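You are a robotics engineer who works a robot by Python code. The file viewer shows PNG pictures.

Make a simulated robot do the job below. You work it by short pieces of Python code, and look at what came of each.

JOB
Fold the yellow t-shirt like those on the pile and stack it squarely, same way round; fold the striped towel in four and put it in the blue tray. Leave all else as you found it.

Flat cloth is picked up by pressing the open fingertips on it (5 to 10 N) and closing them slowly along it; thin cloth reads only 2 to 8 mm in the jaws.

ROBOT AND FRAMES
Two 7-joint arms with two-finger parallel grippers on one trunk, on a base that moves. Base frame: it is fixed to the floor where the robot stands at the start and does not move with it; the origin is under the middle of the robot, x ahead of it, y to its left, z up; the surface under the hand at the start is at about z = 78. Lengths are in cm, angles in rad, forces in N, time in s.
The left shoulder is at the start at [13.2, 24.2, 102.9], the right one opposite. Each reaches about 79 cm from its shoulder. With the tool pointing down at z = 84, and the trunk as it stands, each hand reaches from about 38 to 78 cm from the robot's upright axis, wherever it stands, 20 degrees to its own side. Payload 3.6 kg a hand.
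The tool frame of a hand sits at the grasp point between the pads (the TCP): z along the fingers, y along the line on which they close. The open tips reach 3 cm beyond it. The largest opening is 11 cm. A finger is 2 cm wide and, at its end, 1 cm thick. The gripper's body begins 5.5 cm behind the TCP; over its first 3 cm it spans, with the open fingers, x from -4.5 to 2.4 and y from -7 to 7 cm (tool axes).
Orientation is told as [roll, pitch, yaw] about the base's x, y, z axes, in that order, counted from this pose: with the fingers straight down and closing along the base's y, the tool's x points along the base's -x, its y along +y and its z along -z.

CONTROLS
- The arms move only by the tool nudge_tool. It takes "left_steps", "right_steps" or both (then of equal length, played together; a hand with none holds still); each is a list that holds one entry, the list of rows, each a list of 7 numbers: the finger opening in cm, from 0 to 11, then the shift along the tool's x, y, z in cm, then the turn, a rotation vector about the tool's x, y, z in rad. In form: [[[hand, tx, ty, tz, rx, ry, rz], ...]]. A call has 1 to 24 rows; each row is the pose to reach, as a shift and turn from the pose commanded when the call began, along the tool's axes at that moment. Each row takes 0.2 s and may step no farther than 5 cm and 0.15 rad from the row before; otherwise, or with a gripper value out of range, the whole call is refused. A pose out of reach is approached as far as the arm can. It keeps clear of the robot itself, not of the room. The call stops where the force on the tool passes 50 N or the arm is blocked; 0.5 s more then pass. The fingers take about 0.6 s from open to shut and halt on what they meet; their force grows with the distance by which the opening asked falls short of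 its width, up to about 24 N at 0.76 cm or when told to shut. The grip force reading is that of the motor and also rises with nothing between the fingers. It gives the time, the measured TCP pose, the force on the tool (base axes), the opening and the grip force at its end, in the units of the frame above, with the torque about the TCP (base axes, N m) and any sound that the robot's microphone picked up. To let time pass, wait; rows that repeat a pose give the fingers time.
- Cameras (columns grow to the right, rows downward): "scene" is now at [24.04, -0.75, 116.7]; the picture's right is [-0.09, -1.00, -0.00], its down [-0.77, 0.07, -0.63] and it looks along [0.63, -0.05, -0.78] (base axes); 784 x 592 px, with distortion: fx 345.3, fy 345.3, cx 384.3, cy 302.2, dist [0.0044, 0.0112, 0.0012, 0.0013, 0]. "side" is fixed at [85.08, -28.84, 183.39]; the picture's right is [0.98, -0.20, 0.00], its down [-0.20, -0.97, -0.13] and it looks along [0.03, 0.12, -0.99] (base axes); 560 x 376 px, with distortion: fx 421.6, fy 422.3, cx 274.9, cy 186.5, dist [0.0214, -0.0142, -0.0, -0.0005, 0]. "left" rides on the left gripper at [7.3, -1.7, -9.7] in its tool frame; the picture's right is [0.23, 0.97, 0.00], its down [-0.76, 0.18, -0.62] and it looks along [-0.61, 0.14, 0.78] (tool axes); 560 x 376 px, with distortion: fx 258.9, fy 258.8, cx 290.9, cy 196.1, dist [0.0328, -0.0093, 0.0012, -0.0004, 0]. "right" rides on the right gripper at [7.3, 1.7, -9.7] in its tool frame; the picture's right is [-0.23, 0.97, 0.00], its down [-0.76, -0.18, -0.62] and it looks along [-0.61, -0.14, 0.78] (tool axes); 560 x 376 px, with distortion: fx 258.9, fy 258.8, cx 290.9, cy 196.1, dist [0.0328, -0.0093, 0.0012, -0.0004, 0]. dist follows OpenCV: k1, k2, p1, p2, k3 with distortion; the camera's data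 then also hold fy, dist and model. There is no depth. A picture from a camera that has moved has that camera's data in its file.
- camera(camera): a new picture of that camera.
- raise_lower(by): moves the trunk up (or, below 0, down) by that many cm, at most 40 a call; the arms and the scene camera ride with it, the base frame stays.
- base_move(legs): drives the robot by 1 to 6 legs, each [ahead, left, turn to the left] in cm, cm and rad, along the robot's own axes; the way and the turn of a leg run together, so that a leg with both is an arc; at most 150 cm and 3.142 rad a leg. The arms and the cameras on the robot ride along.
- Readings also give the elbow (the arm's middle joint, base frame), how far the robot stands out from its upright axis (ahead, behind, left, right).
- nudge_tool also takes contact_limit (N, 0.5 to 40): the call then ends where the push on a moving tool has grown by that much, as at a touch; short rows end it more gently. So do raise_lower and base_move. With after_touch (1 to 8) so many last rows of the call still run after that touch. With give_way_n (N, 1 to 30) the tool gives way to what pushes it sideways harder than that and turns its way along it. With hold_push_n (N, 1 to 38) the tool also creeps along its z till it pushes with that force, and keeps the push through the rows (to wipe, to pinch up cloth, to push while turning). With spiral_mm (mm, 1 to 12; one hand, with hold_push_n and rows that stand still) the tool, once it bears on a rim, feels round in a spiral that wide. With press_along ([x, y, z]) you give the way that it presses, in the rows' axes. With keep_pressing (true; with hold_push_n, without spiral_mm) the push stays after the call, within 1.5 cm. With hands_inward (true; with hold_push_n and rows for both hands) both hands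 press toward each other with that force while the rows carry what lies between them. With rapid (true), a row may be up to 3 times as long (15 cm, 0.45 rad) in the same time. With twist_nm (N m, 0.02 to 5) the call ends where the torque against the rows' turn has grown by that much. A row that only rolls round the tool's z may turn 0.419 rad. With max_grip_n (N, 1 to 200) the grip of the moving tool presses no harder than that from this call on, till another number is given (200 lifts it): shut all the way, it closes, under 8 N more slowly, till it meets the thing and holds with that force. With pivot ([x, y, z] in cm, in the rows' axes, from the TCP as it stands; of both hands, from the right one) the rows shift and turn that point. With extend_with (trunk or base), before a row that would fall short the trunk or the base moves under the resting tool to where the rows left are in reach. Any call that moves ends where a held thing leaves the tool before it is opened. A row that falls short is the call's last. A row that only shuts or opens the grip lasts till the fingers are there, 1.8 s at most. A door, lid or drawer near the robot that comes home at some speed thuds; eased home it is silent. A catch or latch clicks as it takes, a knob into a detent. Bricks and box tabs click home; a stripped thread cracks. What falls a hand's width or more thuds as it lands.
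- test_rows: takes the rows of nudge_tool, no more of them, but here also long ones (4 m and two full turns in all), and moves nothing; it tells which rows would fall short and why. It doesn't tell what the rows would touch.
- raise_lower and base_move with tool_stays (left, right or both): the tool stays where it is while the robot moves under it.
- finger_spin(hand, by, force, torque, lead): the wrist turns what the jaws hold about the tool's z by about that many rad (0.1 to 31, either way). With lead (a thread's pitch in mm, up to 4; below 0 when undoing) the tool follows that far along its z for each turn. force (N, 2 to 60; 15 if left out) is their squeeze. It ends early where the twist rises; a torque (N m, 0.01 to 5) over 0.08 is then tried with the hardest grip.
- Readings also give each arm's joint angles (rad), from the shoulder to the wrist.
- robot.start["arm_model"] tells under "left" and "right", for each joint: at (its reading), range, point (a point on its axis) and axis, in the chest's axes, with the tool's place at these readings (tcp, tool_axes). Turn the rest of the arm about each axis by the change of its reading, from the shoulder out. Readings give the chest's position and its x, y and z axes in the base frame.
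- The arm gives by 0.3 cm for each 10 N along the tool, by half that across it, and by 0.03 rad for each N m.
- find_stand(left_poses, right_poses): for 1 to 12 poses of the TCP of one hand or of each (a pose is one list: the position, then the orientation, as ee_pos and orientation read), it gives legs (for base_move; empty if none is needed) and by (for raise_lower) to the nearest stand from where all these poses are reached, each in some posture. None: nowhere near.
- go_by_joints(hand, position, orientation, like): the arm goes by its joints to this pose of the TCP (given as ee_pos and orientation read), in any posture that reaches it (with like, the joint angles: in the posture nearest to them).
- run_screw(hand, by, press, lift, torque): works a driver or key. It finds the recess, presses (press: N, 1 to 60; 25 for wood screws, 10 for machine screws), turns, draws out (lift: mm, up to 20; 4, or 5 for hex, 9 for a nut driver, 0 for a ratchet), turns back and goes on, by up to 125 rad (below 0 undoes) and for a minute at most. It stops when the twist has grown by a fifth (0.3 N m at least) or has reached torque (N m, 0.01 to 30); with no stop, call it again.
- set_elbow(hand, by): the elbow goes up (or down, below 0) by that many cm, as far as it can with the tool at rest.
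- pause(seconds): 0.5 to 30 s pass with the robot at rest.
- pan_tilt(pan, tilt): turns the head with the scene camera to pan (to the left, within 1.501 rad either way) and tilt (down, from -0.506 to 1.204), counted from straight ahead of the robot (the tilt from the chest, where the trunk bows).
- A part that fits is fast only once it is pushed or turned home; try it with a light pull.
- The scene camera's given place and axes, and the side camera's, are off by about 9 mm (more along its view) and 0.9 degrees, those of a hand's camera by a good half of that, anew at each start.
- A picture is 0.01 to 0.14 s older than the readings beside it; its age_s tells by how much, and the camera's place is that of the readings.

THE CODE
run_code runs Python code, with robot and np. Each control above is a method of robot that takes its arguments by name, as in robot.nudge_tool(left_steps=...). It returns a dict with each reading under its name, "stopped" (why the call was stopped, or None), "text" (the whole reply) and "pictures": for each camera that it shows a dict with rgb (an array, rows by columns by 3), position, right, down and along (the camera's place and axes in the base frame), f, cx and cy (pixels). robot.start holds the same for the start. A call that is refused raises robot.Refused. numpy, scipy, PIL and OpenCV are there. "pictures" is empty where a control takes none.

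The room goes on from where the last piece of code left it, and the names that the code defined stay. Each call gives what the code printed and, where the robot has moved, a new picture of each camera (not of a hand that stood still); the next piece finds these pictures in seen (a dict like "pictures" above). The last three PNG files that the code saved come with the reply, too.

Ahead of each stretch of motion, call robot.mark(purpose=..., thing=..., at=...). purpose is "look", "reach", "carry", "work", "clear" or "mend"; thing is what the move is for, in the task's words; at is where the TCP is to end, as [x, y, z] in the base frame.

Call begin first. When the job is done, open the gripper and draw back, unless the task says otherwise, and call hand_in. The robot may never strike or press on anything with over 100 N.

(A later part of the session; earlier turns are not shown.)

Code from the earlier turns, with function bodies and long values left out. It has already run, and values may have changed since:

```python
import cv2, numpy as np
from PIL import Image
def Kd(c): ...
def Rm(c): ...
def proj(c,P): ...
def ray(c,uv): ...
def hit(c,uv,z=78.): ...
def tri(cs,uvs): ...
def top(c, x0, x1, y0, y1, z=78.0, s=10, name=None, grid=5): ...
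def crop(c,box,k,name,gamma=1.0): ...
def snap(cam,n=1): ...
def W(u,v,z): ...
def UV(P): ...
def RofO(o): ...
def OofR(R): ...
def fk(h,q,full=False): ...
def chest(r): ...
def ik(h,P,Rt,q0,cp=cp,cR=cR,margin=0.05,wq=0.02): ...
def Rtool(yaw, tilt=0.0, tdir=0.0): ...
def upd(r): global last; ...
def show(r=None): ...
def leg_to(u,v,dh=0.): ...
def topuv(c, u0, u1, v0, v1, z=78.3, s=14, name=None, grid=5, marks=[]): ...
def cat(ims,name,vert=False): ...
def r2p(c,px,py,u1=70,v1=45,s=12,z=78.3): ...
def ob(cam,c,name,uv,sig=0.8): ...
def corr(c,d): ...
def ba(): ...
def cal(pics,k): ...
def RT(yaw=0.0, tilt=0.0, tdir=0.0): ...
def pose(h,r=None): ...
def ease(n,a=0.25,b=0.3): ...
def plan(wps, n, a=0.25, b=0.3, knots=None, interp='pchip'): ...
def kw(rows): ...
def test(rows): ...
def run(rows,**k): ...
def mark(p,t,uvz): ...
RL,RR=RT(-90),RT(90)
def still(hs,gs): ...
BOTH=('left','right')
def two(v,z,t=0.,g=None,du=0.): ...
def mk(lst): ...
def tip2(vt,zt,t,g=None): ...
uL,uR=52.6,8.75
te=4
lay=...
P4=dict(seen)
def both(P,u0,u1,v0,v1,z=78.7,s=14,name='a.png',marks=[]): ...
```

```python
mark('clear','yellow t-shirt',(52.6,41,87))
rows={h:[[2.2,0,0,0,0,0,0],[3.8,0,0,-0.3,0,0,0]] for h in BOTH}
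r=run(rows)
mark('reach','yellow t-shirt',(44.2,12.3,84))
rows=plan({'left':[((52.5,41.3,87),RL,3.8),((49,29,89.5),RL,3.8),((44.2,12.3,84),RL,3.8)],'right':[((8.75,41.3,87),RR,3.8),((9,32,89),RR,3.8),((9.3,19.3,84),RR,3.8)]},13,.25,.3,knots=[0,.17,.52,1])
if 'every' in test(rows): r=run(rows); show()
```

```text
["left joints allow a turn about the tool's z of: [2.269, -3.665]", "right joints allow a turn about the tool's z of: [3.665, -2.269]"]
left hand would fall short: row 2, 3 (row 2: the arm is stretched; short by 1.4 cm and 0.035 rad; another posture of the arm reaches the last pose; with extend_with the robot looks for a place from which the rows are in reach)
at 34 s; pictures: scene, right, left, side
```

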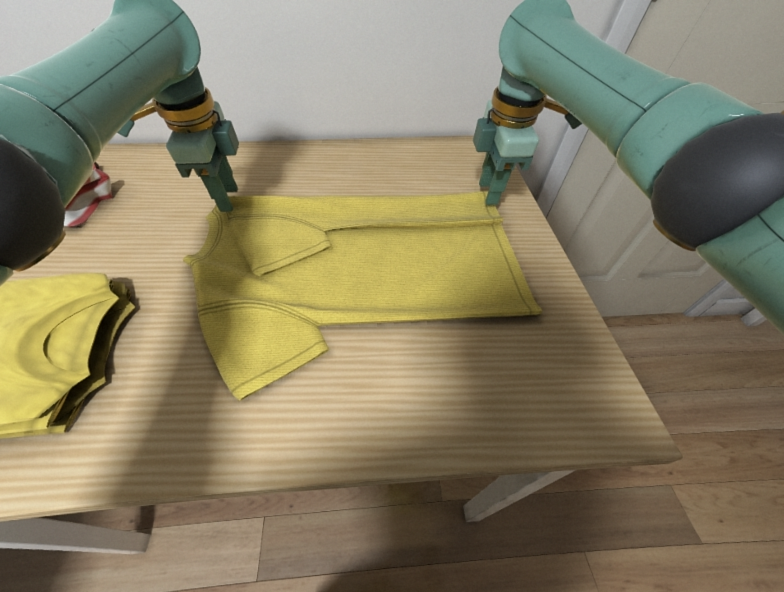

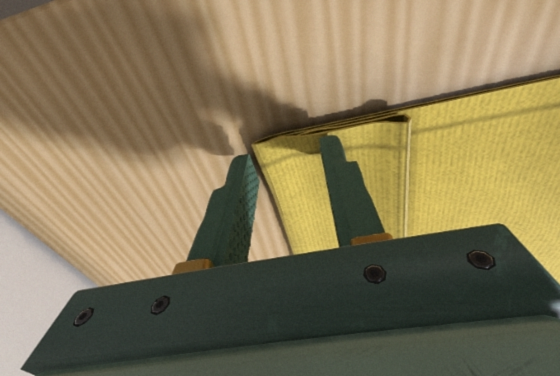

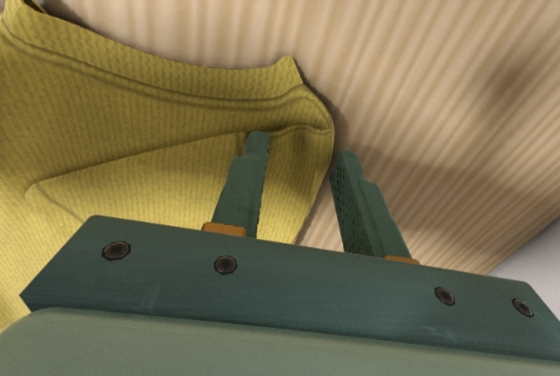

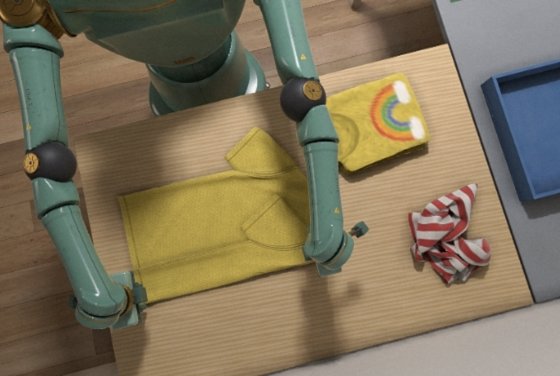

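```python
rows=plan({'left':[((52.5,41.3,87),RT(-90,7),3.8),((49,29,89.5),RT(-90,4),3.8),((44.2,12.3,84),RL,3.8)],'right':[((8.75,41.3,87),RT(90,6),3.8),((9,32,89),RT(90,3),3.8),((9.3,19.3,84),RR,3.8)]},13,.25,.3,knots=[0,.17,.52,1])
if 'every' in test(rows):
    r=run(rows); show()
```

```text
every row is in reach
["left joints allow a turn about the tool's z of: [4.014, -3.142]", "right joints allow a turn about the tool's z of: [2.967, -3.665]"]
t 37.1 stopped: None
  left uvz [44.18 12.28 83.92] o [0.007, 0.003, -3.086] F [0.3, -0.1, 0.0] open 3.75 grip 0.1 q [1.787, 0.668, -1.454, 2.166, 2.211, -2.044, 0.6] elb [ 72.   7. 101.]
  right uvz [ 9.3  19.26 84.01] o [-0.002, 0.005, 0.053] F [-0.1, 0.0, 0.0] open 3.77 grip 0.0 q [1.717, 0.857, -1.351, 1.963, 2.211, -2.1, 0.244] elb [-15.   3. 100.]
  base uv [ 30.6 -32.3] hd 0.011 out [57.0, 30.0, 48.0, 53.0]
at 37 s; pictures: scene, right, left, side
```

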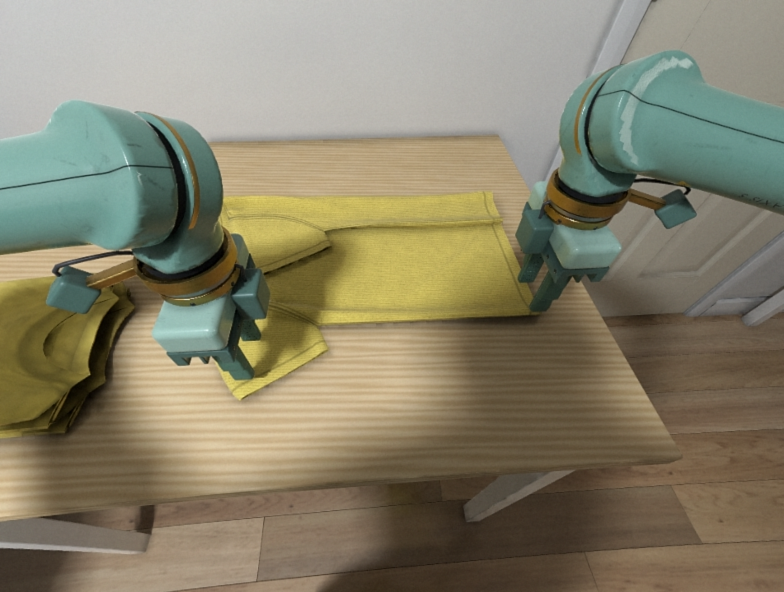

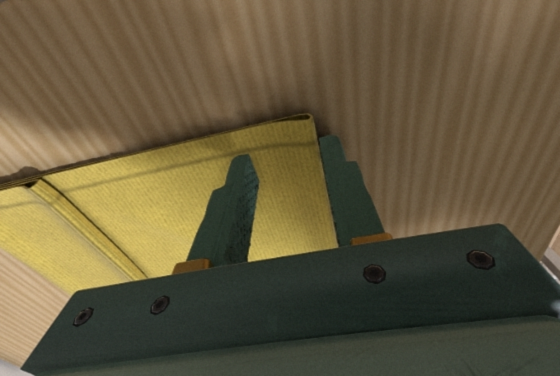

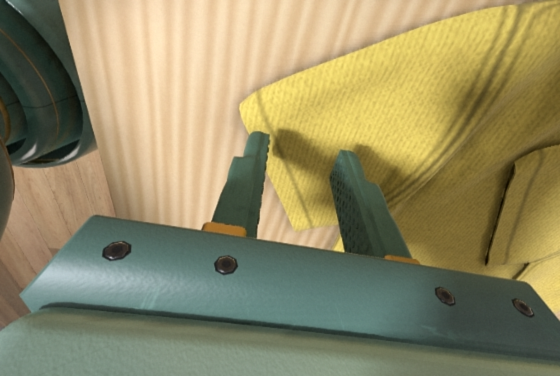

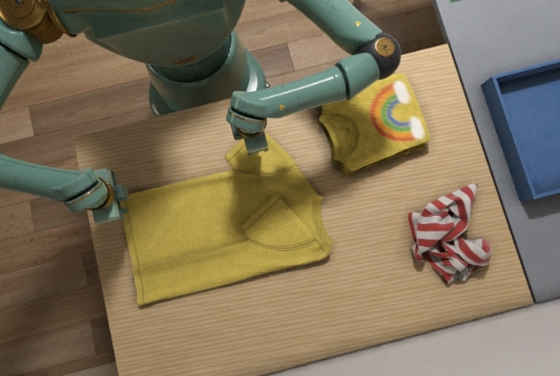

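```python
P5=dict(seen)
mk_=[(44.2,10.4),(44.2,14.2),(9.3,17.4),(9.3,21.2)]
cat([topuv(cal(P5,'side'),0,62,0,50,z=78.9,s=16,marks=mk_),topuv(cal(P5,'left'),35,55,0,32,z=78.7,s=22,marks=mk_),topuv(cal(P5,'right'),2,18,10,45,z=78.7,s=22,marks=mk_)],'a.png')
```

```text
at 37 s; pictures: a.png
```

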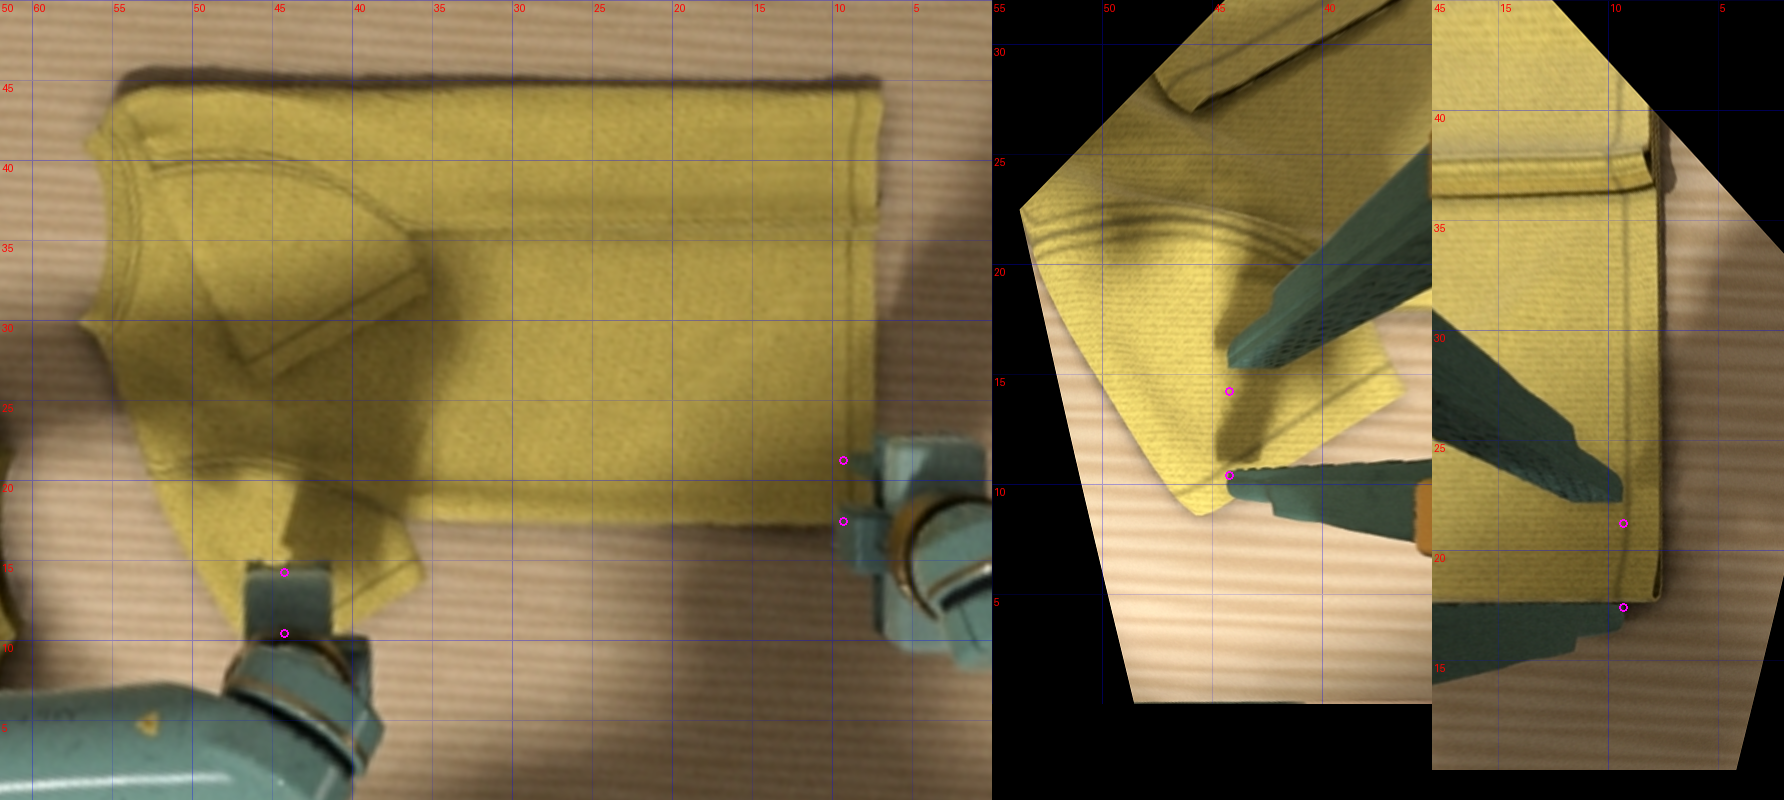

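```python
def pinch(hs,g0,n0=4,F=7,nc=5):
    gs=[g0]*n0+list(np.linspace(g0,0,nc+1)[1:])+[0]
    return run(still(hs,gs),hold_push_n=F)
mark('reach','yellow t-shirt',(44.6,11.75,81.1))
rows=plan({'left':[((44.6,11.75,81.6),RL,3.5)],'right':[((9.5,19.75,81.8),RR,3.5)]},3)
r=run(rows); show()
r=pinch(BOTH,3.5); show()
def look2(r=None):
    P={k:robot.camera(camera=k)['pictures'][k] for k in('scene','side','left','right')}; return P
P6=look2()
both(P6,0,62,0,50)
a=Image.fromarray(P6['left']['rgb']).crop((190,70,410,250)).resize((880,720),Image.BICUBIC); b=Image.fromarray(P6['right']['rgb']).crop((170,70,390,250)).resize((880,720),Image.BICUBIC); cat([a,b],'b.png')
```

```text
["left joints allow a turn about the tool's z of: [4.014, -2.967]", "right joints allow a turn about the tool's z of: [2.967, -3.665]"]
t 38.3 stopped: None
  left uvz [44.59 11.77 81.61] o [-0.003, -0.005, -3.086] F [0.1, 0.0, 0.0] open 3.45 grip 0.1 q [1.702, 0.689, -1.442, 2.183, 2.142, -2.035, 0.585] elb [73.  6. 98.]
  right uvz [ 9.46 19.75 81.78] o [-0.002, -0.004, 0.052] F [-0.1, 0.0, 0.2] open 3.47 grip 0.1 q [1.656, 0.846, -1.34, 1.941, 2.136, -2.056, 0.201] elb [-15.   3.  98.]
  base uv [ 30.6 -32.3] hd 0.011 out [57.0, 30.0, 48.0, 53.0]
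["left joints allow a turn about the tool's z of: [4.014, -2.618]", "right joints allow a turn about the tool's z of: [2.967, -3.665]"]
t 46.1 stopped: None
  left uvz [44.57 11.74 81.09] o [0.002, 0.0, -3.087] F [0.9, 0.4, 6.4] open 0.23 grip 23.0 q [1.691, 0.686, -1.449, 2.182, 2.119, -2.032, 0.581] elb [73.  6. 98.]
  right uvz [ 9.46 19.77 81.4 ] o [-0.003, -0.004, 0.059] F [-0.8, -1.2, 6.7] open 0.71 grip 3.5 q [1.644, 0.845, -1.34, 1.936, 2.121, -2.049, 0.187] elb [-14.   4.  98.]
  base uv [ 30.6 -32.3] hd 0.011 out [57.0, 30.0, 48.0, 52.0]
at 46 s; pictures: scene, right, left, side, a.png, b.png
```

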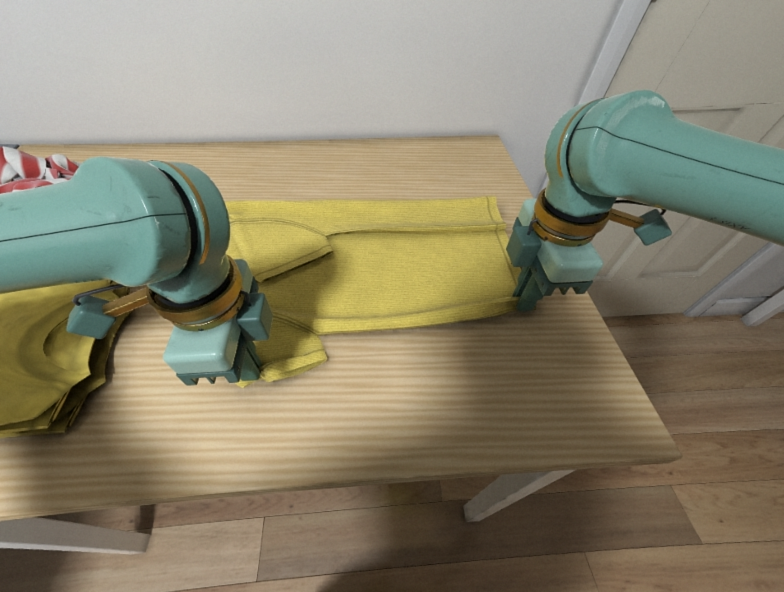

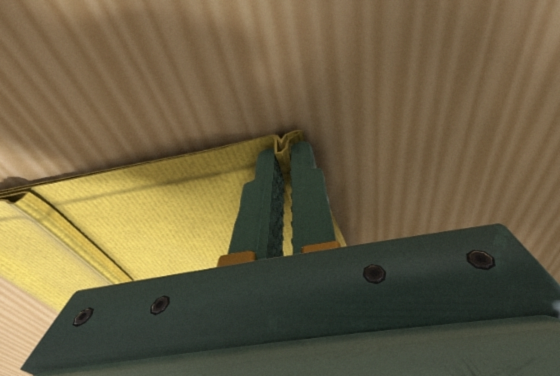

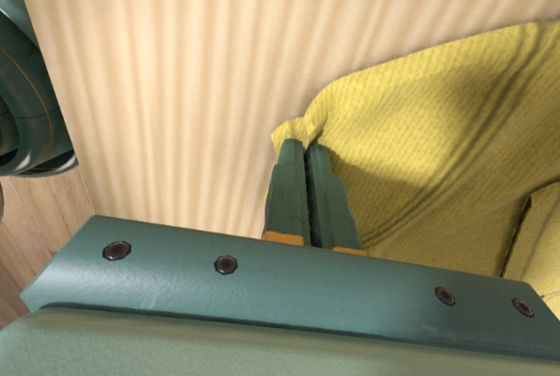

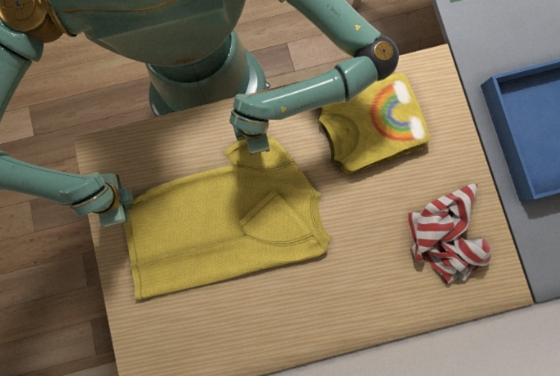

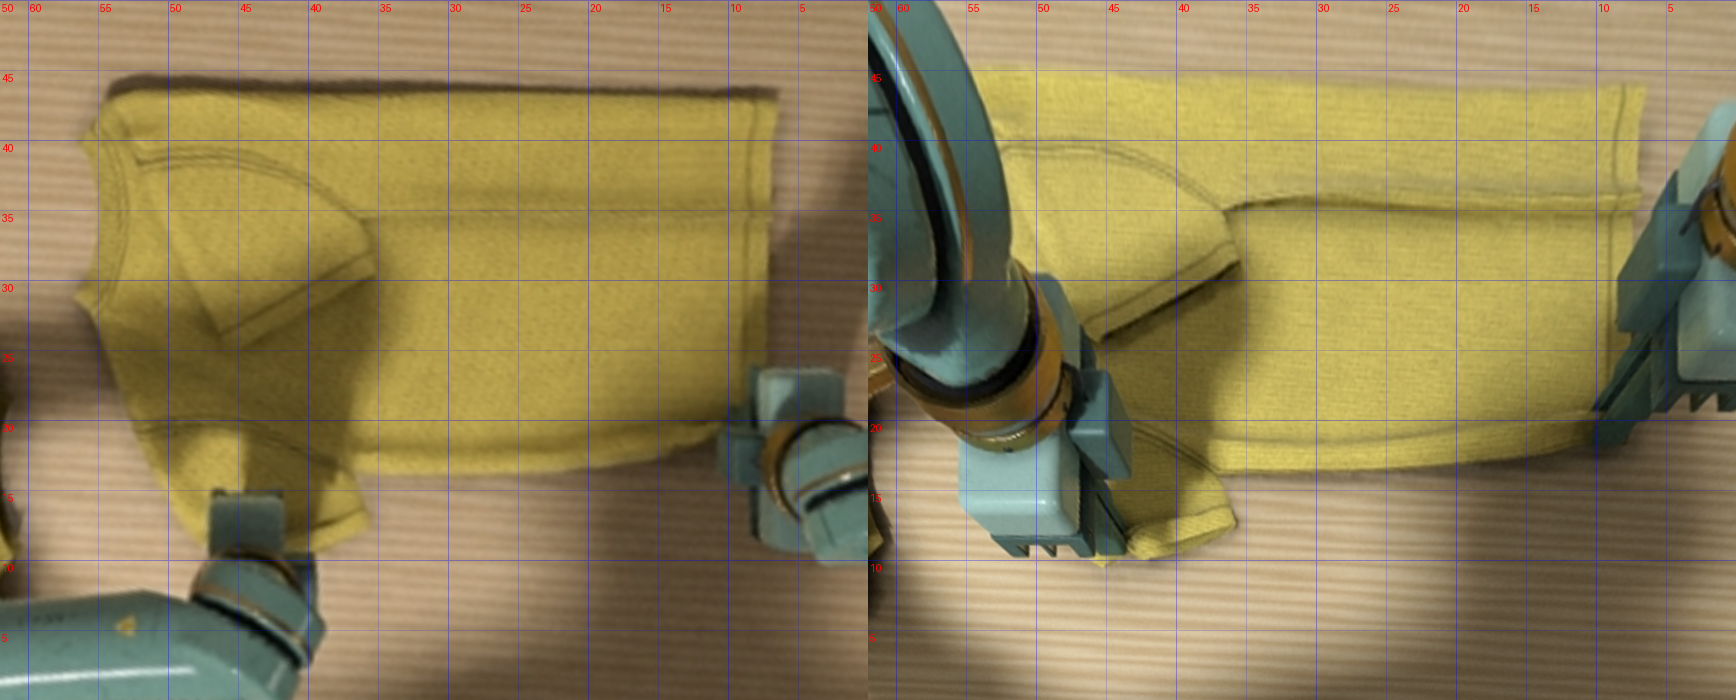

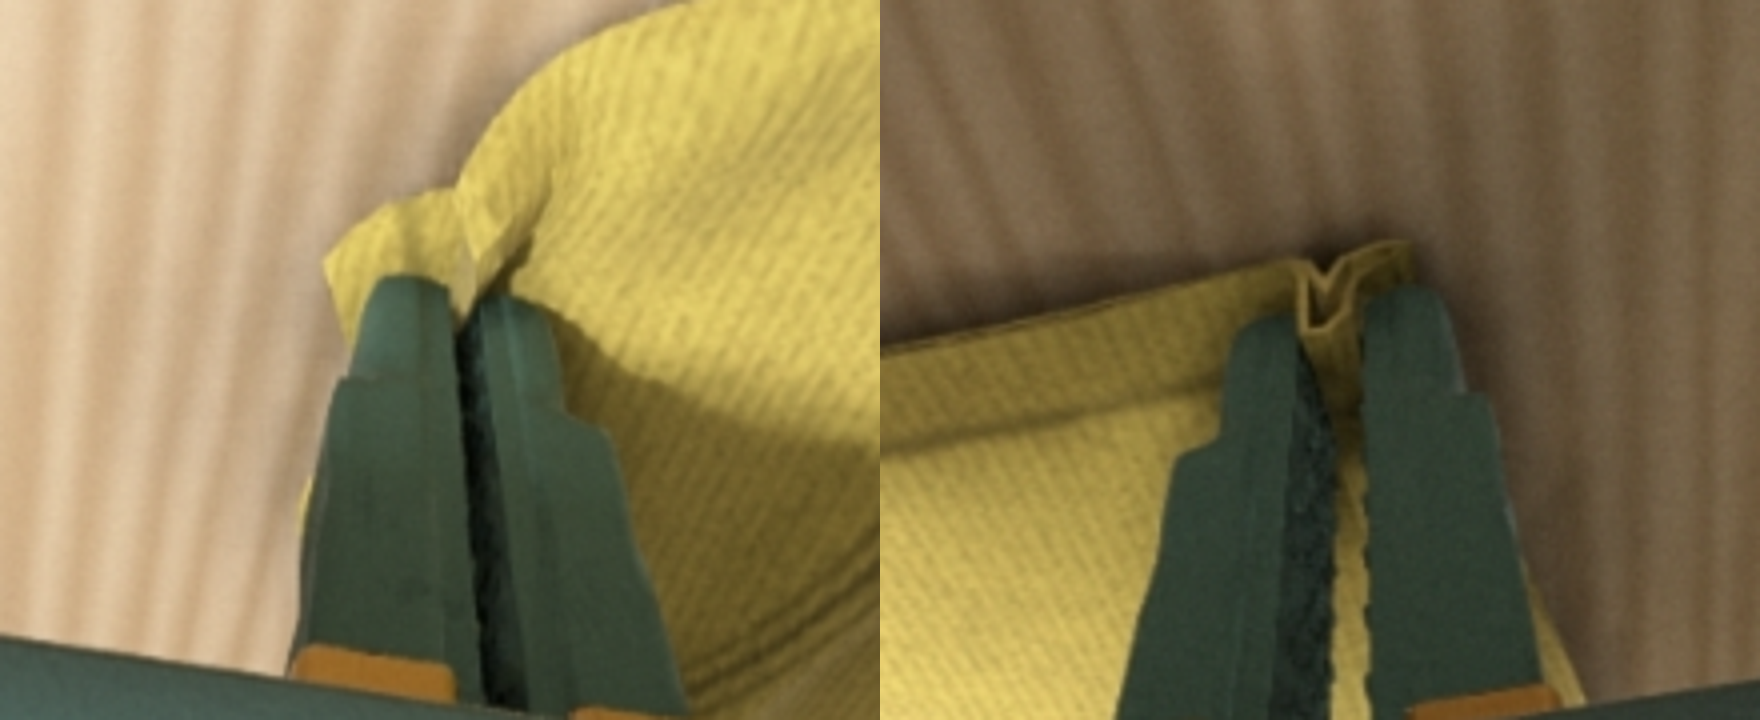

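```python
def tipw(u,v,z,yaw,t=0.,td=0.,g=None):
    R=RT(yaw,t,td); P=W(u,v,z)-3*R[:,2]; return (tuple(UV(P)[0]),R,g)
Lw=[tipw(44.6,13.5,84,-90,-4),tipw(44.6,19,89.3,-90,-10),tipw(44.6,24.6,90.6,-90,-13),tipw(44.6,30,88.2,-90,-13),tipw(44.6,34.5,83.8,-90,-11),tipw(44.6,36.5,80.4,-90,-9)]
Rw=[tipw(9.4,20.4,81.5,90,-4),tipw(9.3,22.5,84,90,-10),tipw(9.3,25,84.8,90,-15),tipw(9.3,27,83.6,90,-19),tipw(9.3,28.1,81.6,90,-21),tipw(9.3,28.4,79.9,90,-22)]
rows=plan({'left':Lw,'right':Rw},16,.2,.3)
if 'every' in test(rows):
    mark('work','yellow t-shirt',Lw[-1][0]); r=run(rows); show()
    P7=look2(); both(P7,0,62,10,50,z=79.2)
    a=Image.fromarray(P7['left']['rgb']).resize((896,602),Image.BICUBIC); b=Image.fromarray(P7['right']['rgb']).resize((896,602),Image.BICUBIC); cat([a,b],'b.png')
```

```text
every row is in reach
["left joints allow a turn about the tool's z of: [2.443, -3.491]", "right joints allow a turn about the tool's z of: [3.316, -3.316]"]
t 49.9 stopped: None
  left uvz [44.66 36.99 82.91] o [-0.161, -0.006, -3.091] F [-0.3, -0.1, 0.4] open 0.23 grip 23.5 q [1.834, -0.052, -1.309, 0.276, 2.11, -2.162, -0.504] elb [ 51.  12. 102.]
  right uvz [ 9.3  29.54 82.21] o [0.389, 0.0, 0.05] F [-0.3, -0.3, 0.5] open 0.37 grip 24.0 q [1.799, 0.426, -1.491, 0.967, 2.611, -2.417, -0.066] elb [ -3.  11. 101.]
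  base uv [ 30.6 -32.3] hd 0.011 out [78.0, 30.0, 30.0, 41.0]
at 50 s; pictures: scene, right, left, side, a.png, b.png
```

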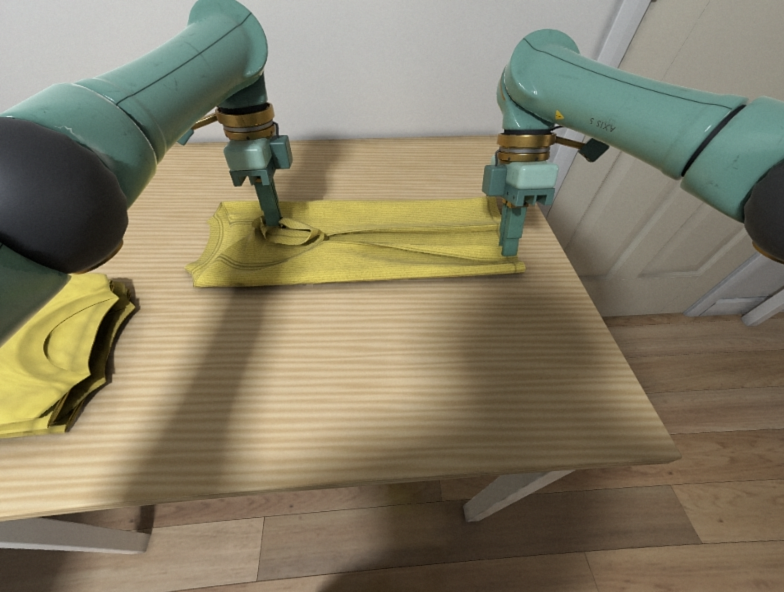

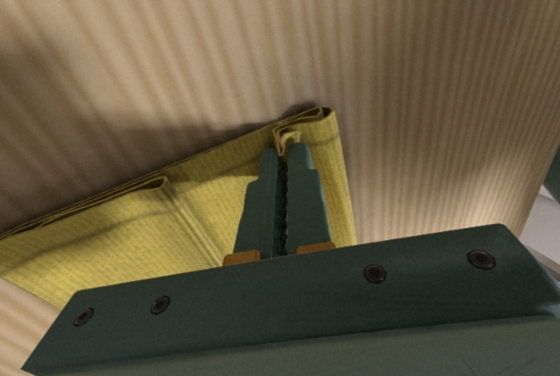

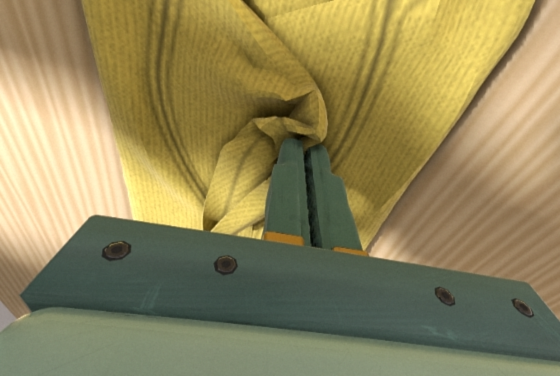

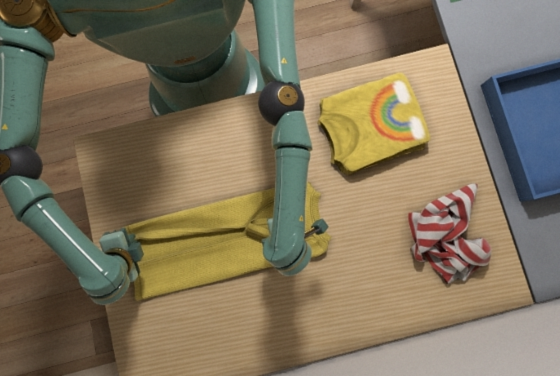

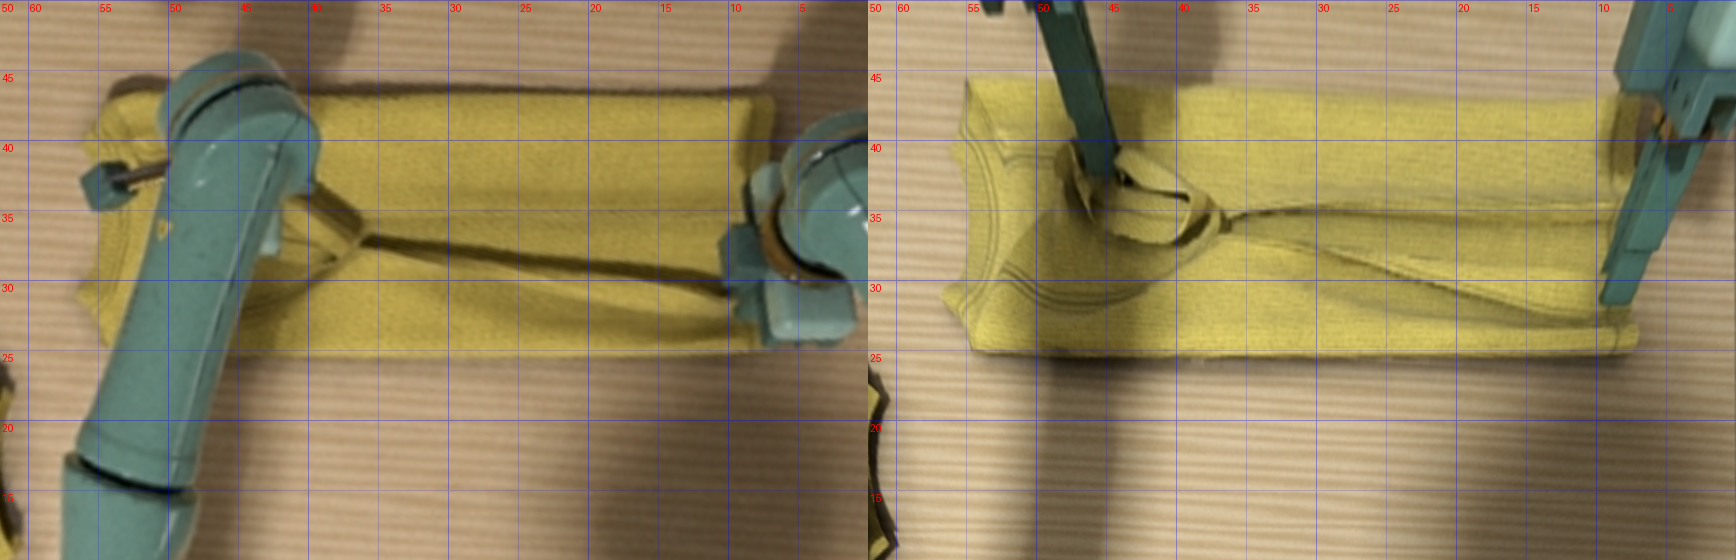

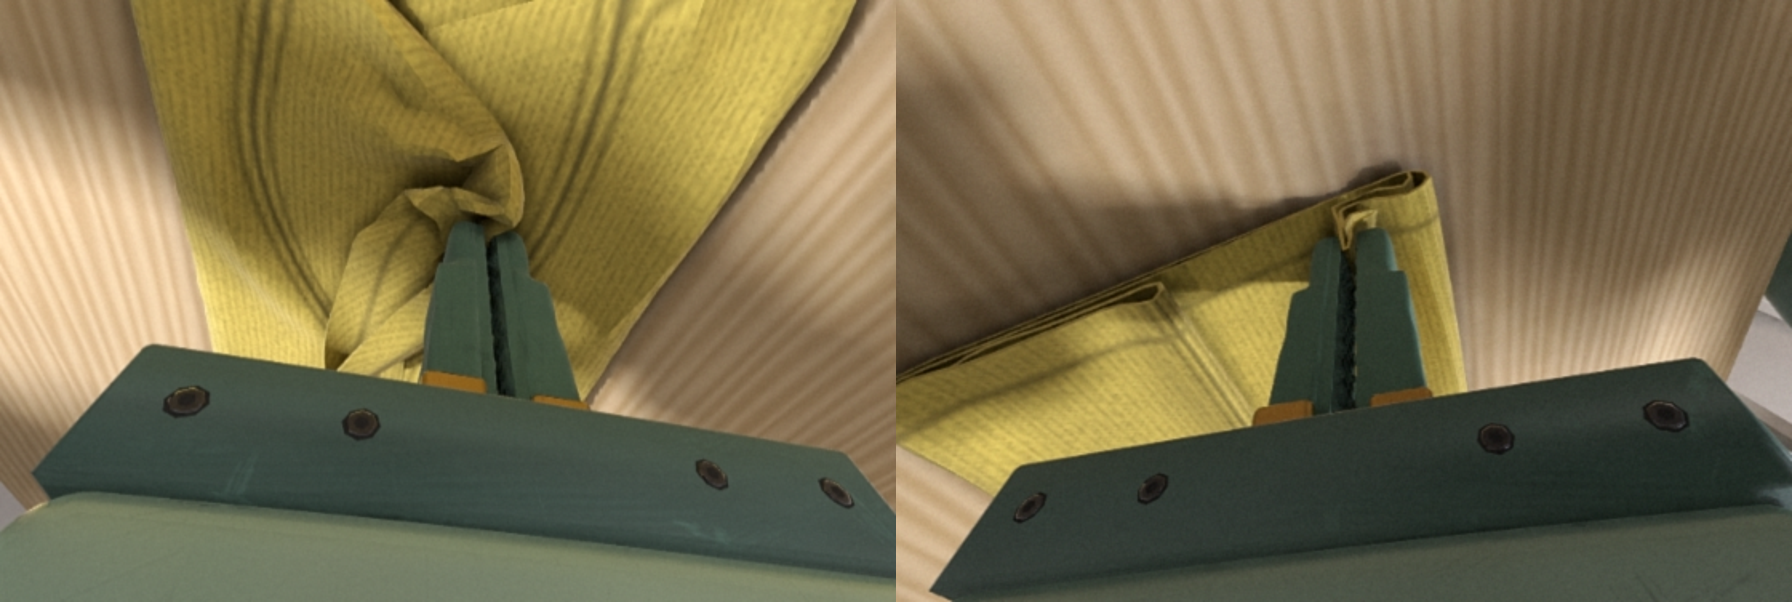

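```python
mark('clear','yellow t-shirt',(44.6,37,83.4))
rows={h:[[2.0,0,0,-0.2,0,0,0],[3.8,0,0,-0.5,0,0,0]] for h in BOTH}
r=run(rows); show()
P8=look2()
crop(P8['scene'],(170,175,560,315),4,'a.png')
a=Image.fromarray(P8['left']['rgb']).crop((130,20,450,260)).resize((896,672),Image.BICUBIC); b=Image.fromarray(P8['right']['rgb']).crop((120,40,440,280)).resize((896,672),Image.BICUBIC); cat([a,b],'b.png')
```

```text
["left joints allow a turn about the tool's z of: [2.443, -3.491]", "right joints allow a turn about the tool's z of: [3.316, -3.316]"]
t 50.8 stopped: None
  left uvz [44.7  37.02 83.39] o [-0.163, -0.005, -3.089] F [-0.1, 0.1, 0.1] open 3.82 grip 0.0 q [1.848, -0.072, -1.304, 0.232, 2.11, -2.171, -0.522] elb [ 50.  12. 102.]
  right uvz [ 9.32 29.79 82.62] o [0.391, 0.0, 0.05] F [-0.3, 0.0, -0.7] open 3.75 grip 0.0 q [1.81, 0.415, -1.496, 0.946, 2.627, -2.429, -0.066] elb [ -3.  11. 101.]
  base uv [ 30.6 -32.3] hd 0.011 out [79.0, 30.0, 30.0, 41.0]
at 51 s; pictures: scene, right, left, side, a.png, b.png
```

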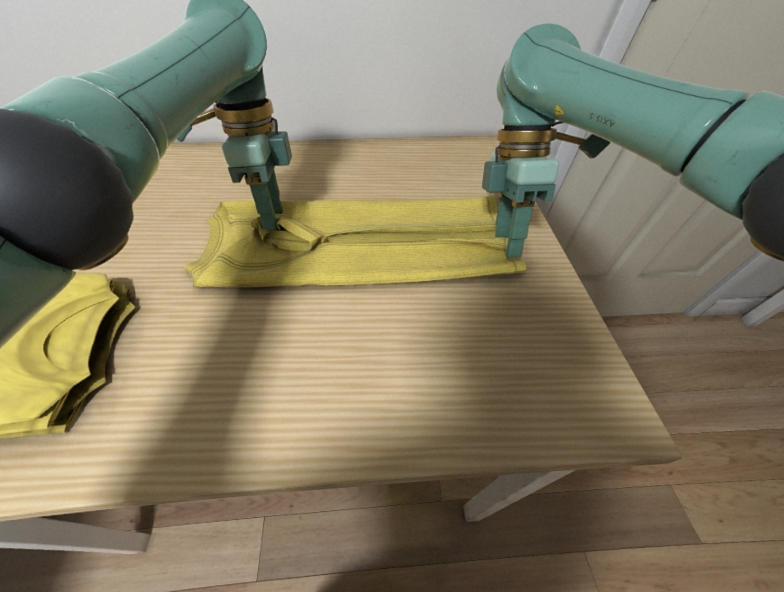

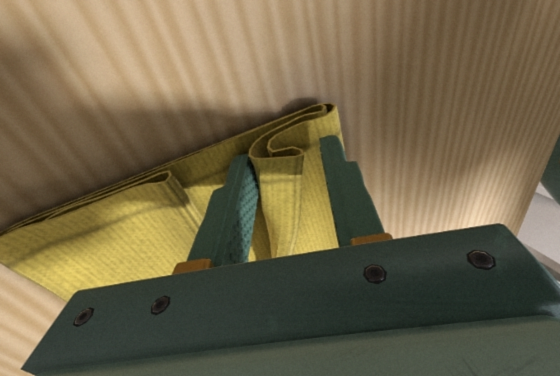

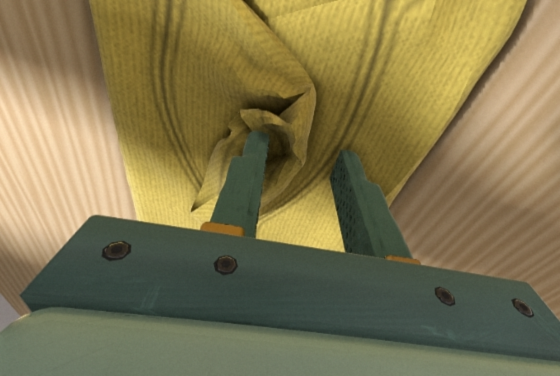

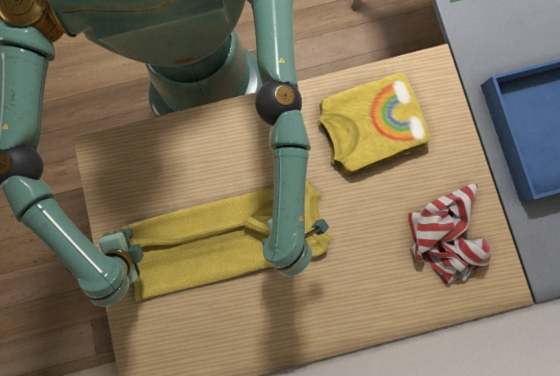

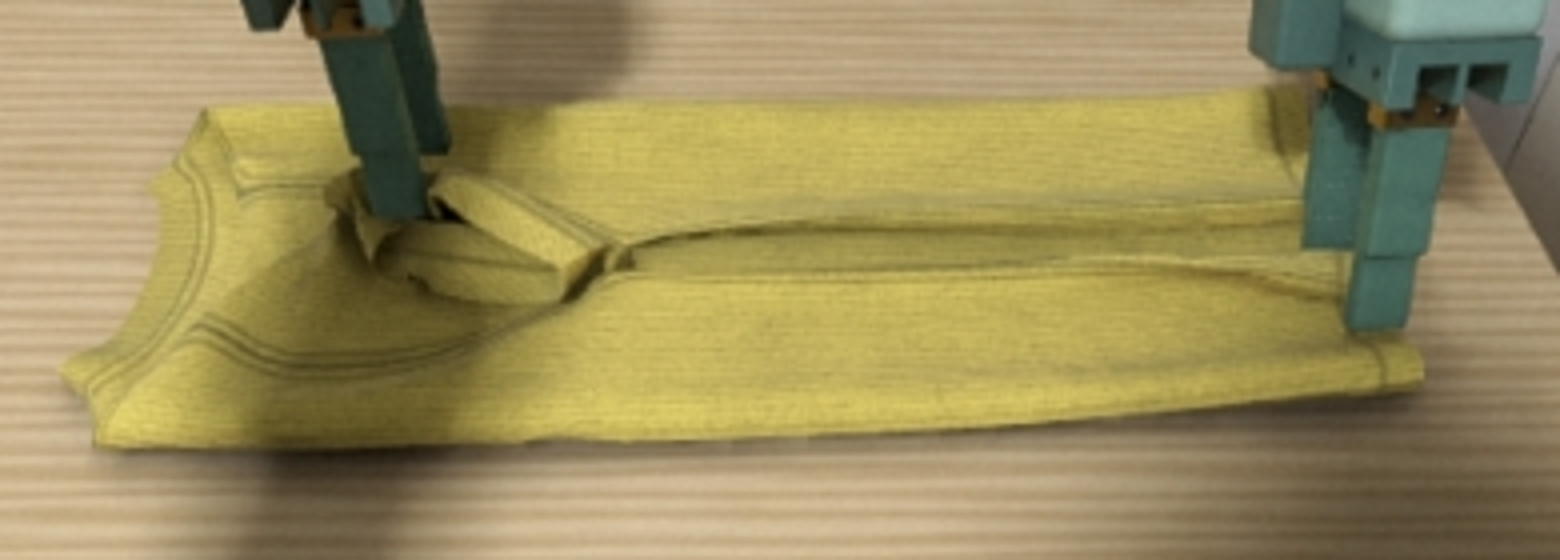

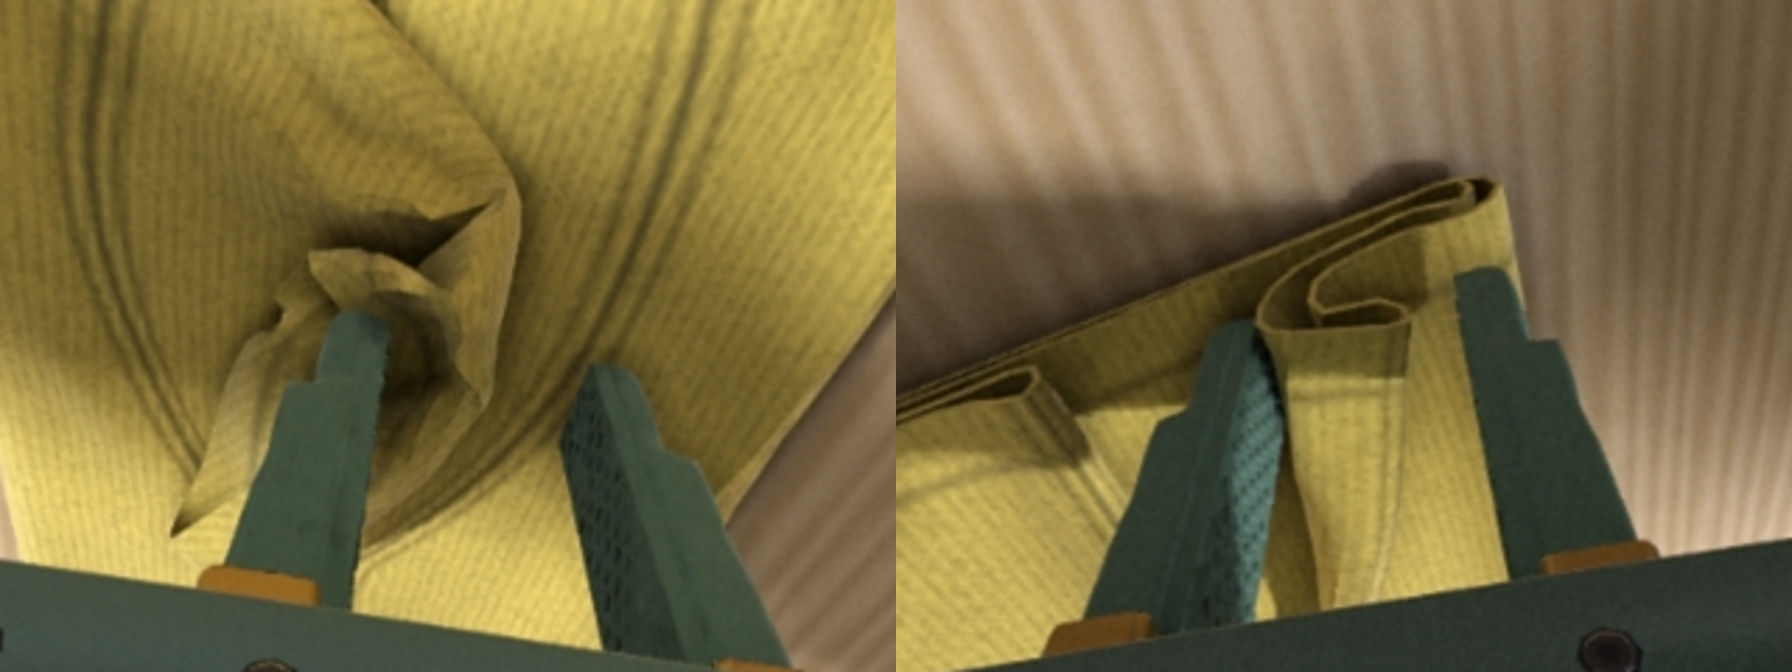

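```python
Lw=[tipw(44.6,39.5,80.1,-90,1,0,3.8),tipw(44.7,43.0,80.1,-90,12,0,3.8),tipw(44.7,44.6,82.3,-90,19,0,3.8),tipw(44.7,42,88,-90,17,0,4.5)]
Rw=[tipw(9.3,32.0,80.0,90,-10,0,3.8),tipw(9.3,35.3,80.1,90,-1,0,3.8),tipw(9.3,36.8,82.3,90,3,0,3.8),tipw(9.3,35,88,90,3,0,4.5)]
rows=plan({'left':Lw,'right':Rw},11,.2,.25,knots=[0,.28,.56,.74,1])
if 'every' in test(rows):
    mark('work','yellow t-shirt',Lw[1][0]); r=run(rows); show()
    P9=look2(); both(P9,0,62,15,50,z=79.2)
    crop(P9['scene'],(170,175,560,315),4,'b.png')
```

```text
every row is in reach
["left joints allow a turn about the tool's z of: [2.618, -3.491]", "right joints allow a turn about the tool's z of: [3.665, -3.142]"]
t 53.5 stopped: None
  left uvz [44.72 41.23 90.9 ] o [0.3, 0.005, -3.084] F [0.3, -0.4, -0.2] open 4.53 grip 0.1 q [1.929, 0.248, -1.398, 0.937, 1.873, -1.822, -0.326] elb [ 60.  12. 104.]
  right uvz [ 9.32 34.77 91.1 ] o [-0.058, 0.002, 0.058] F [-0.3, 0.1, -0.7] open 4.46 grip 0.0 q [1.887, 0.508, -1.306, 1.178, 2.208, -2.208, -0.136] elb [ -6.  10. 103.]
  base uv [ 30.6 -32.3] hd 0.011 out [78.0, 30.0, 36.0, 44.0]
at 53 s; pictures: scene, right, left, side, a.png, b.png
```

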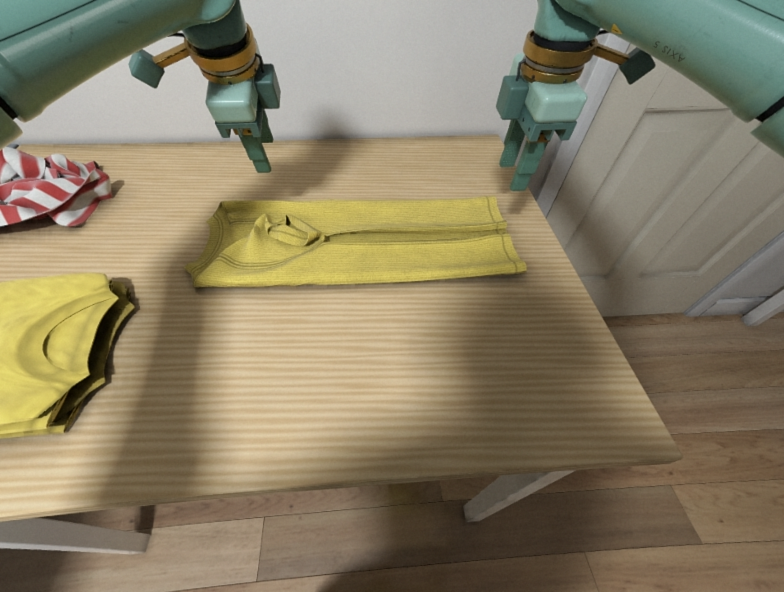

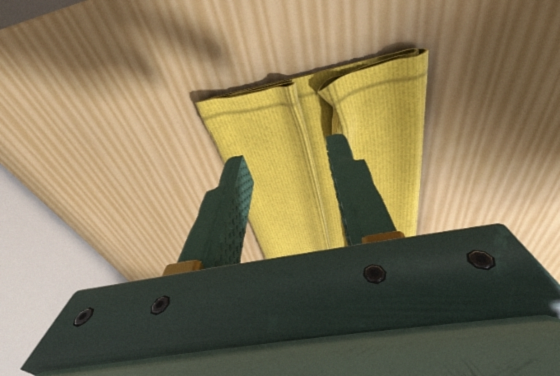

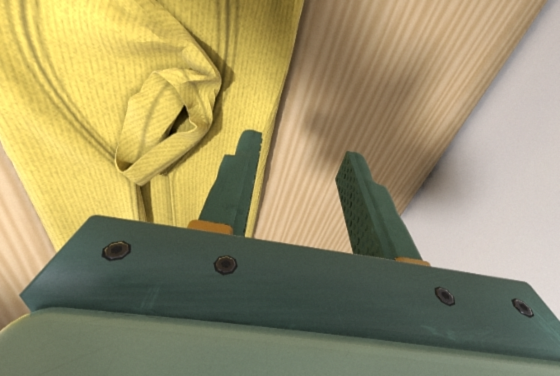

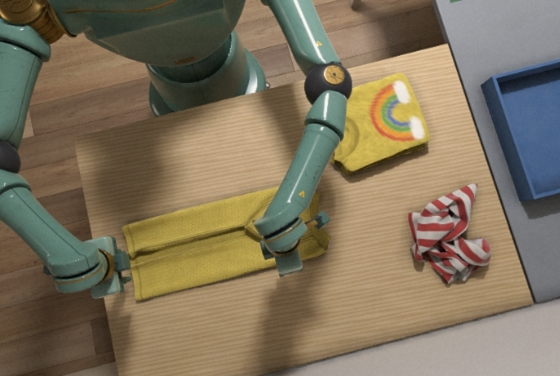

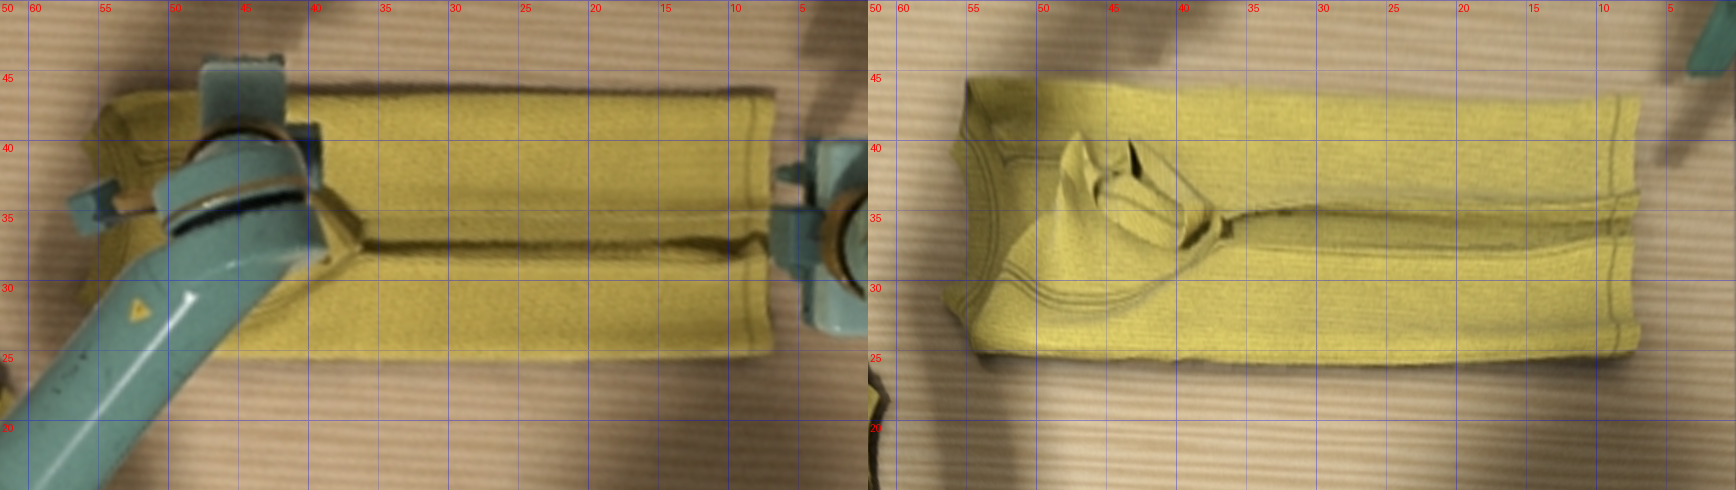

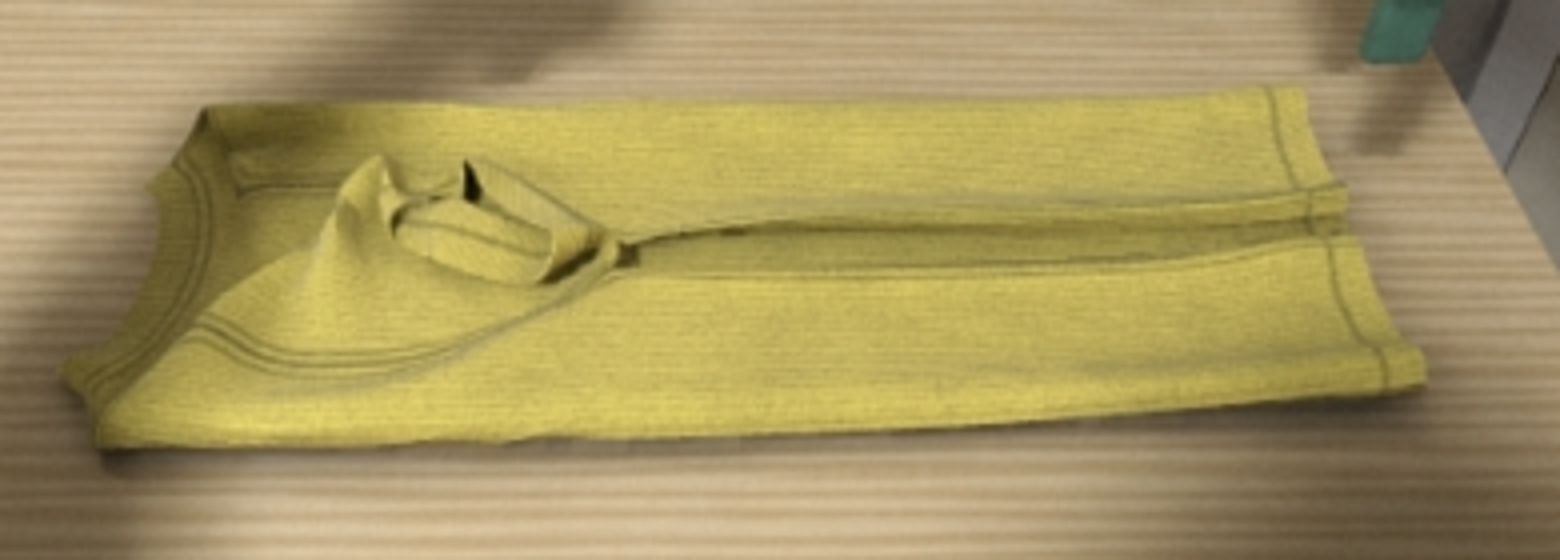

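```python
lc=snap('left',3); sc=snap('scene',3)
crop(lc,(90,20,260,210),7,'a.png',1.3); crop(sc,(235,195,345,265),12,'b.png',1.3)
```

```text
at 53 s; pictures: a.png, b.png
```

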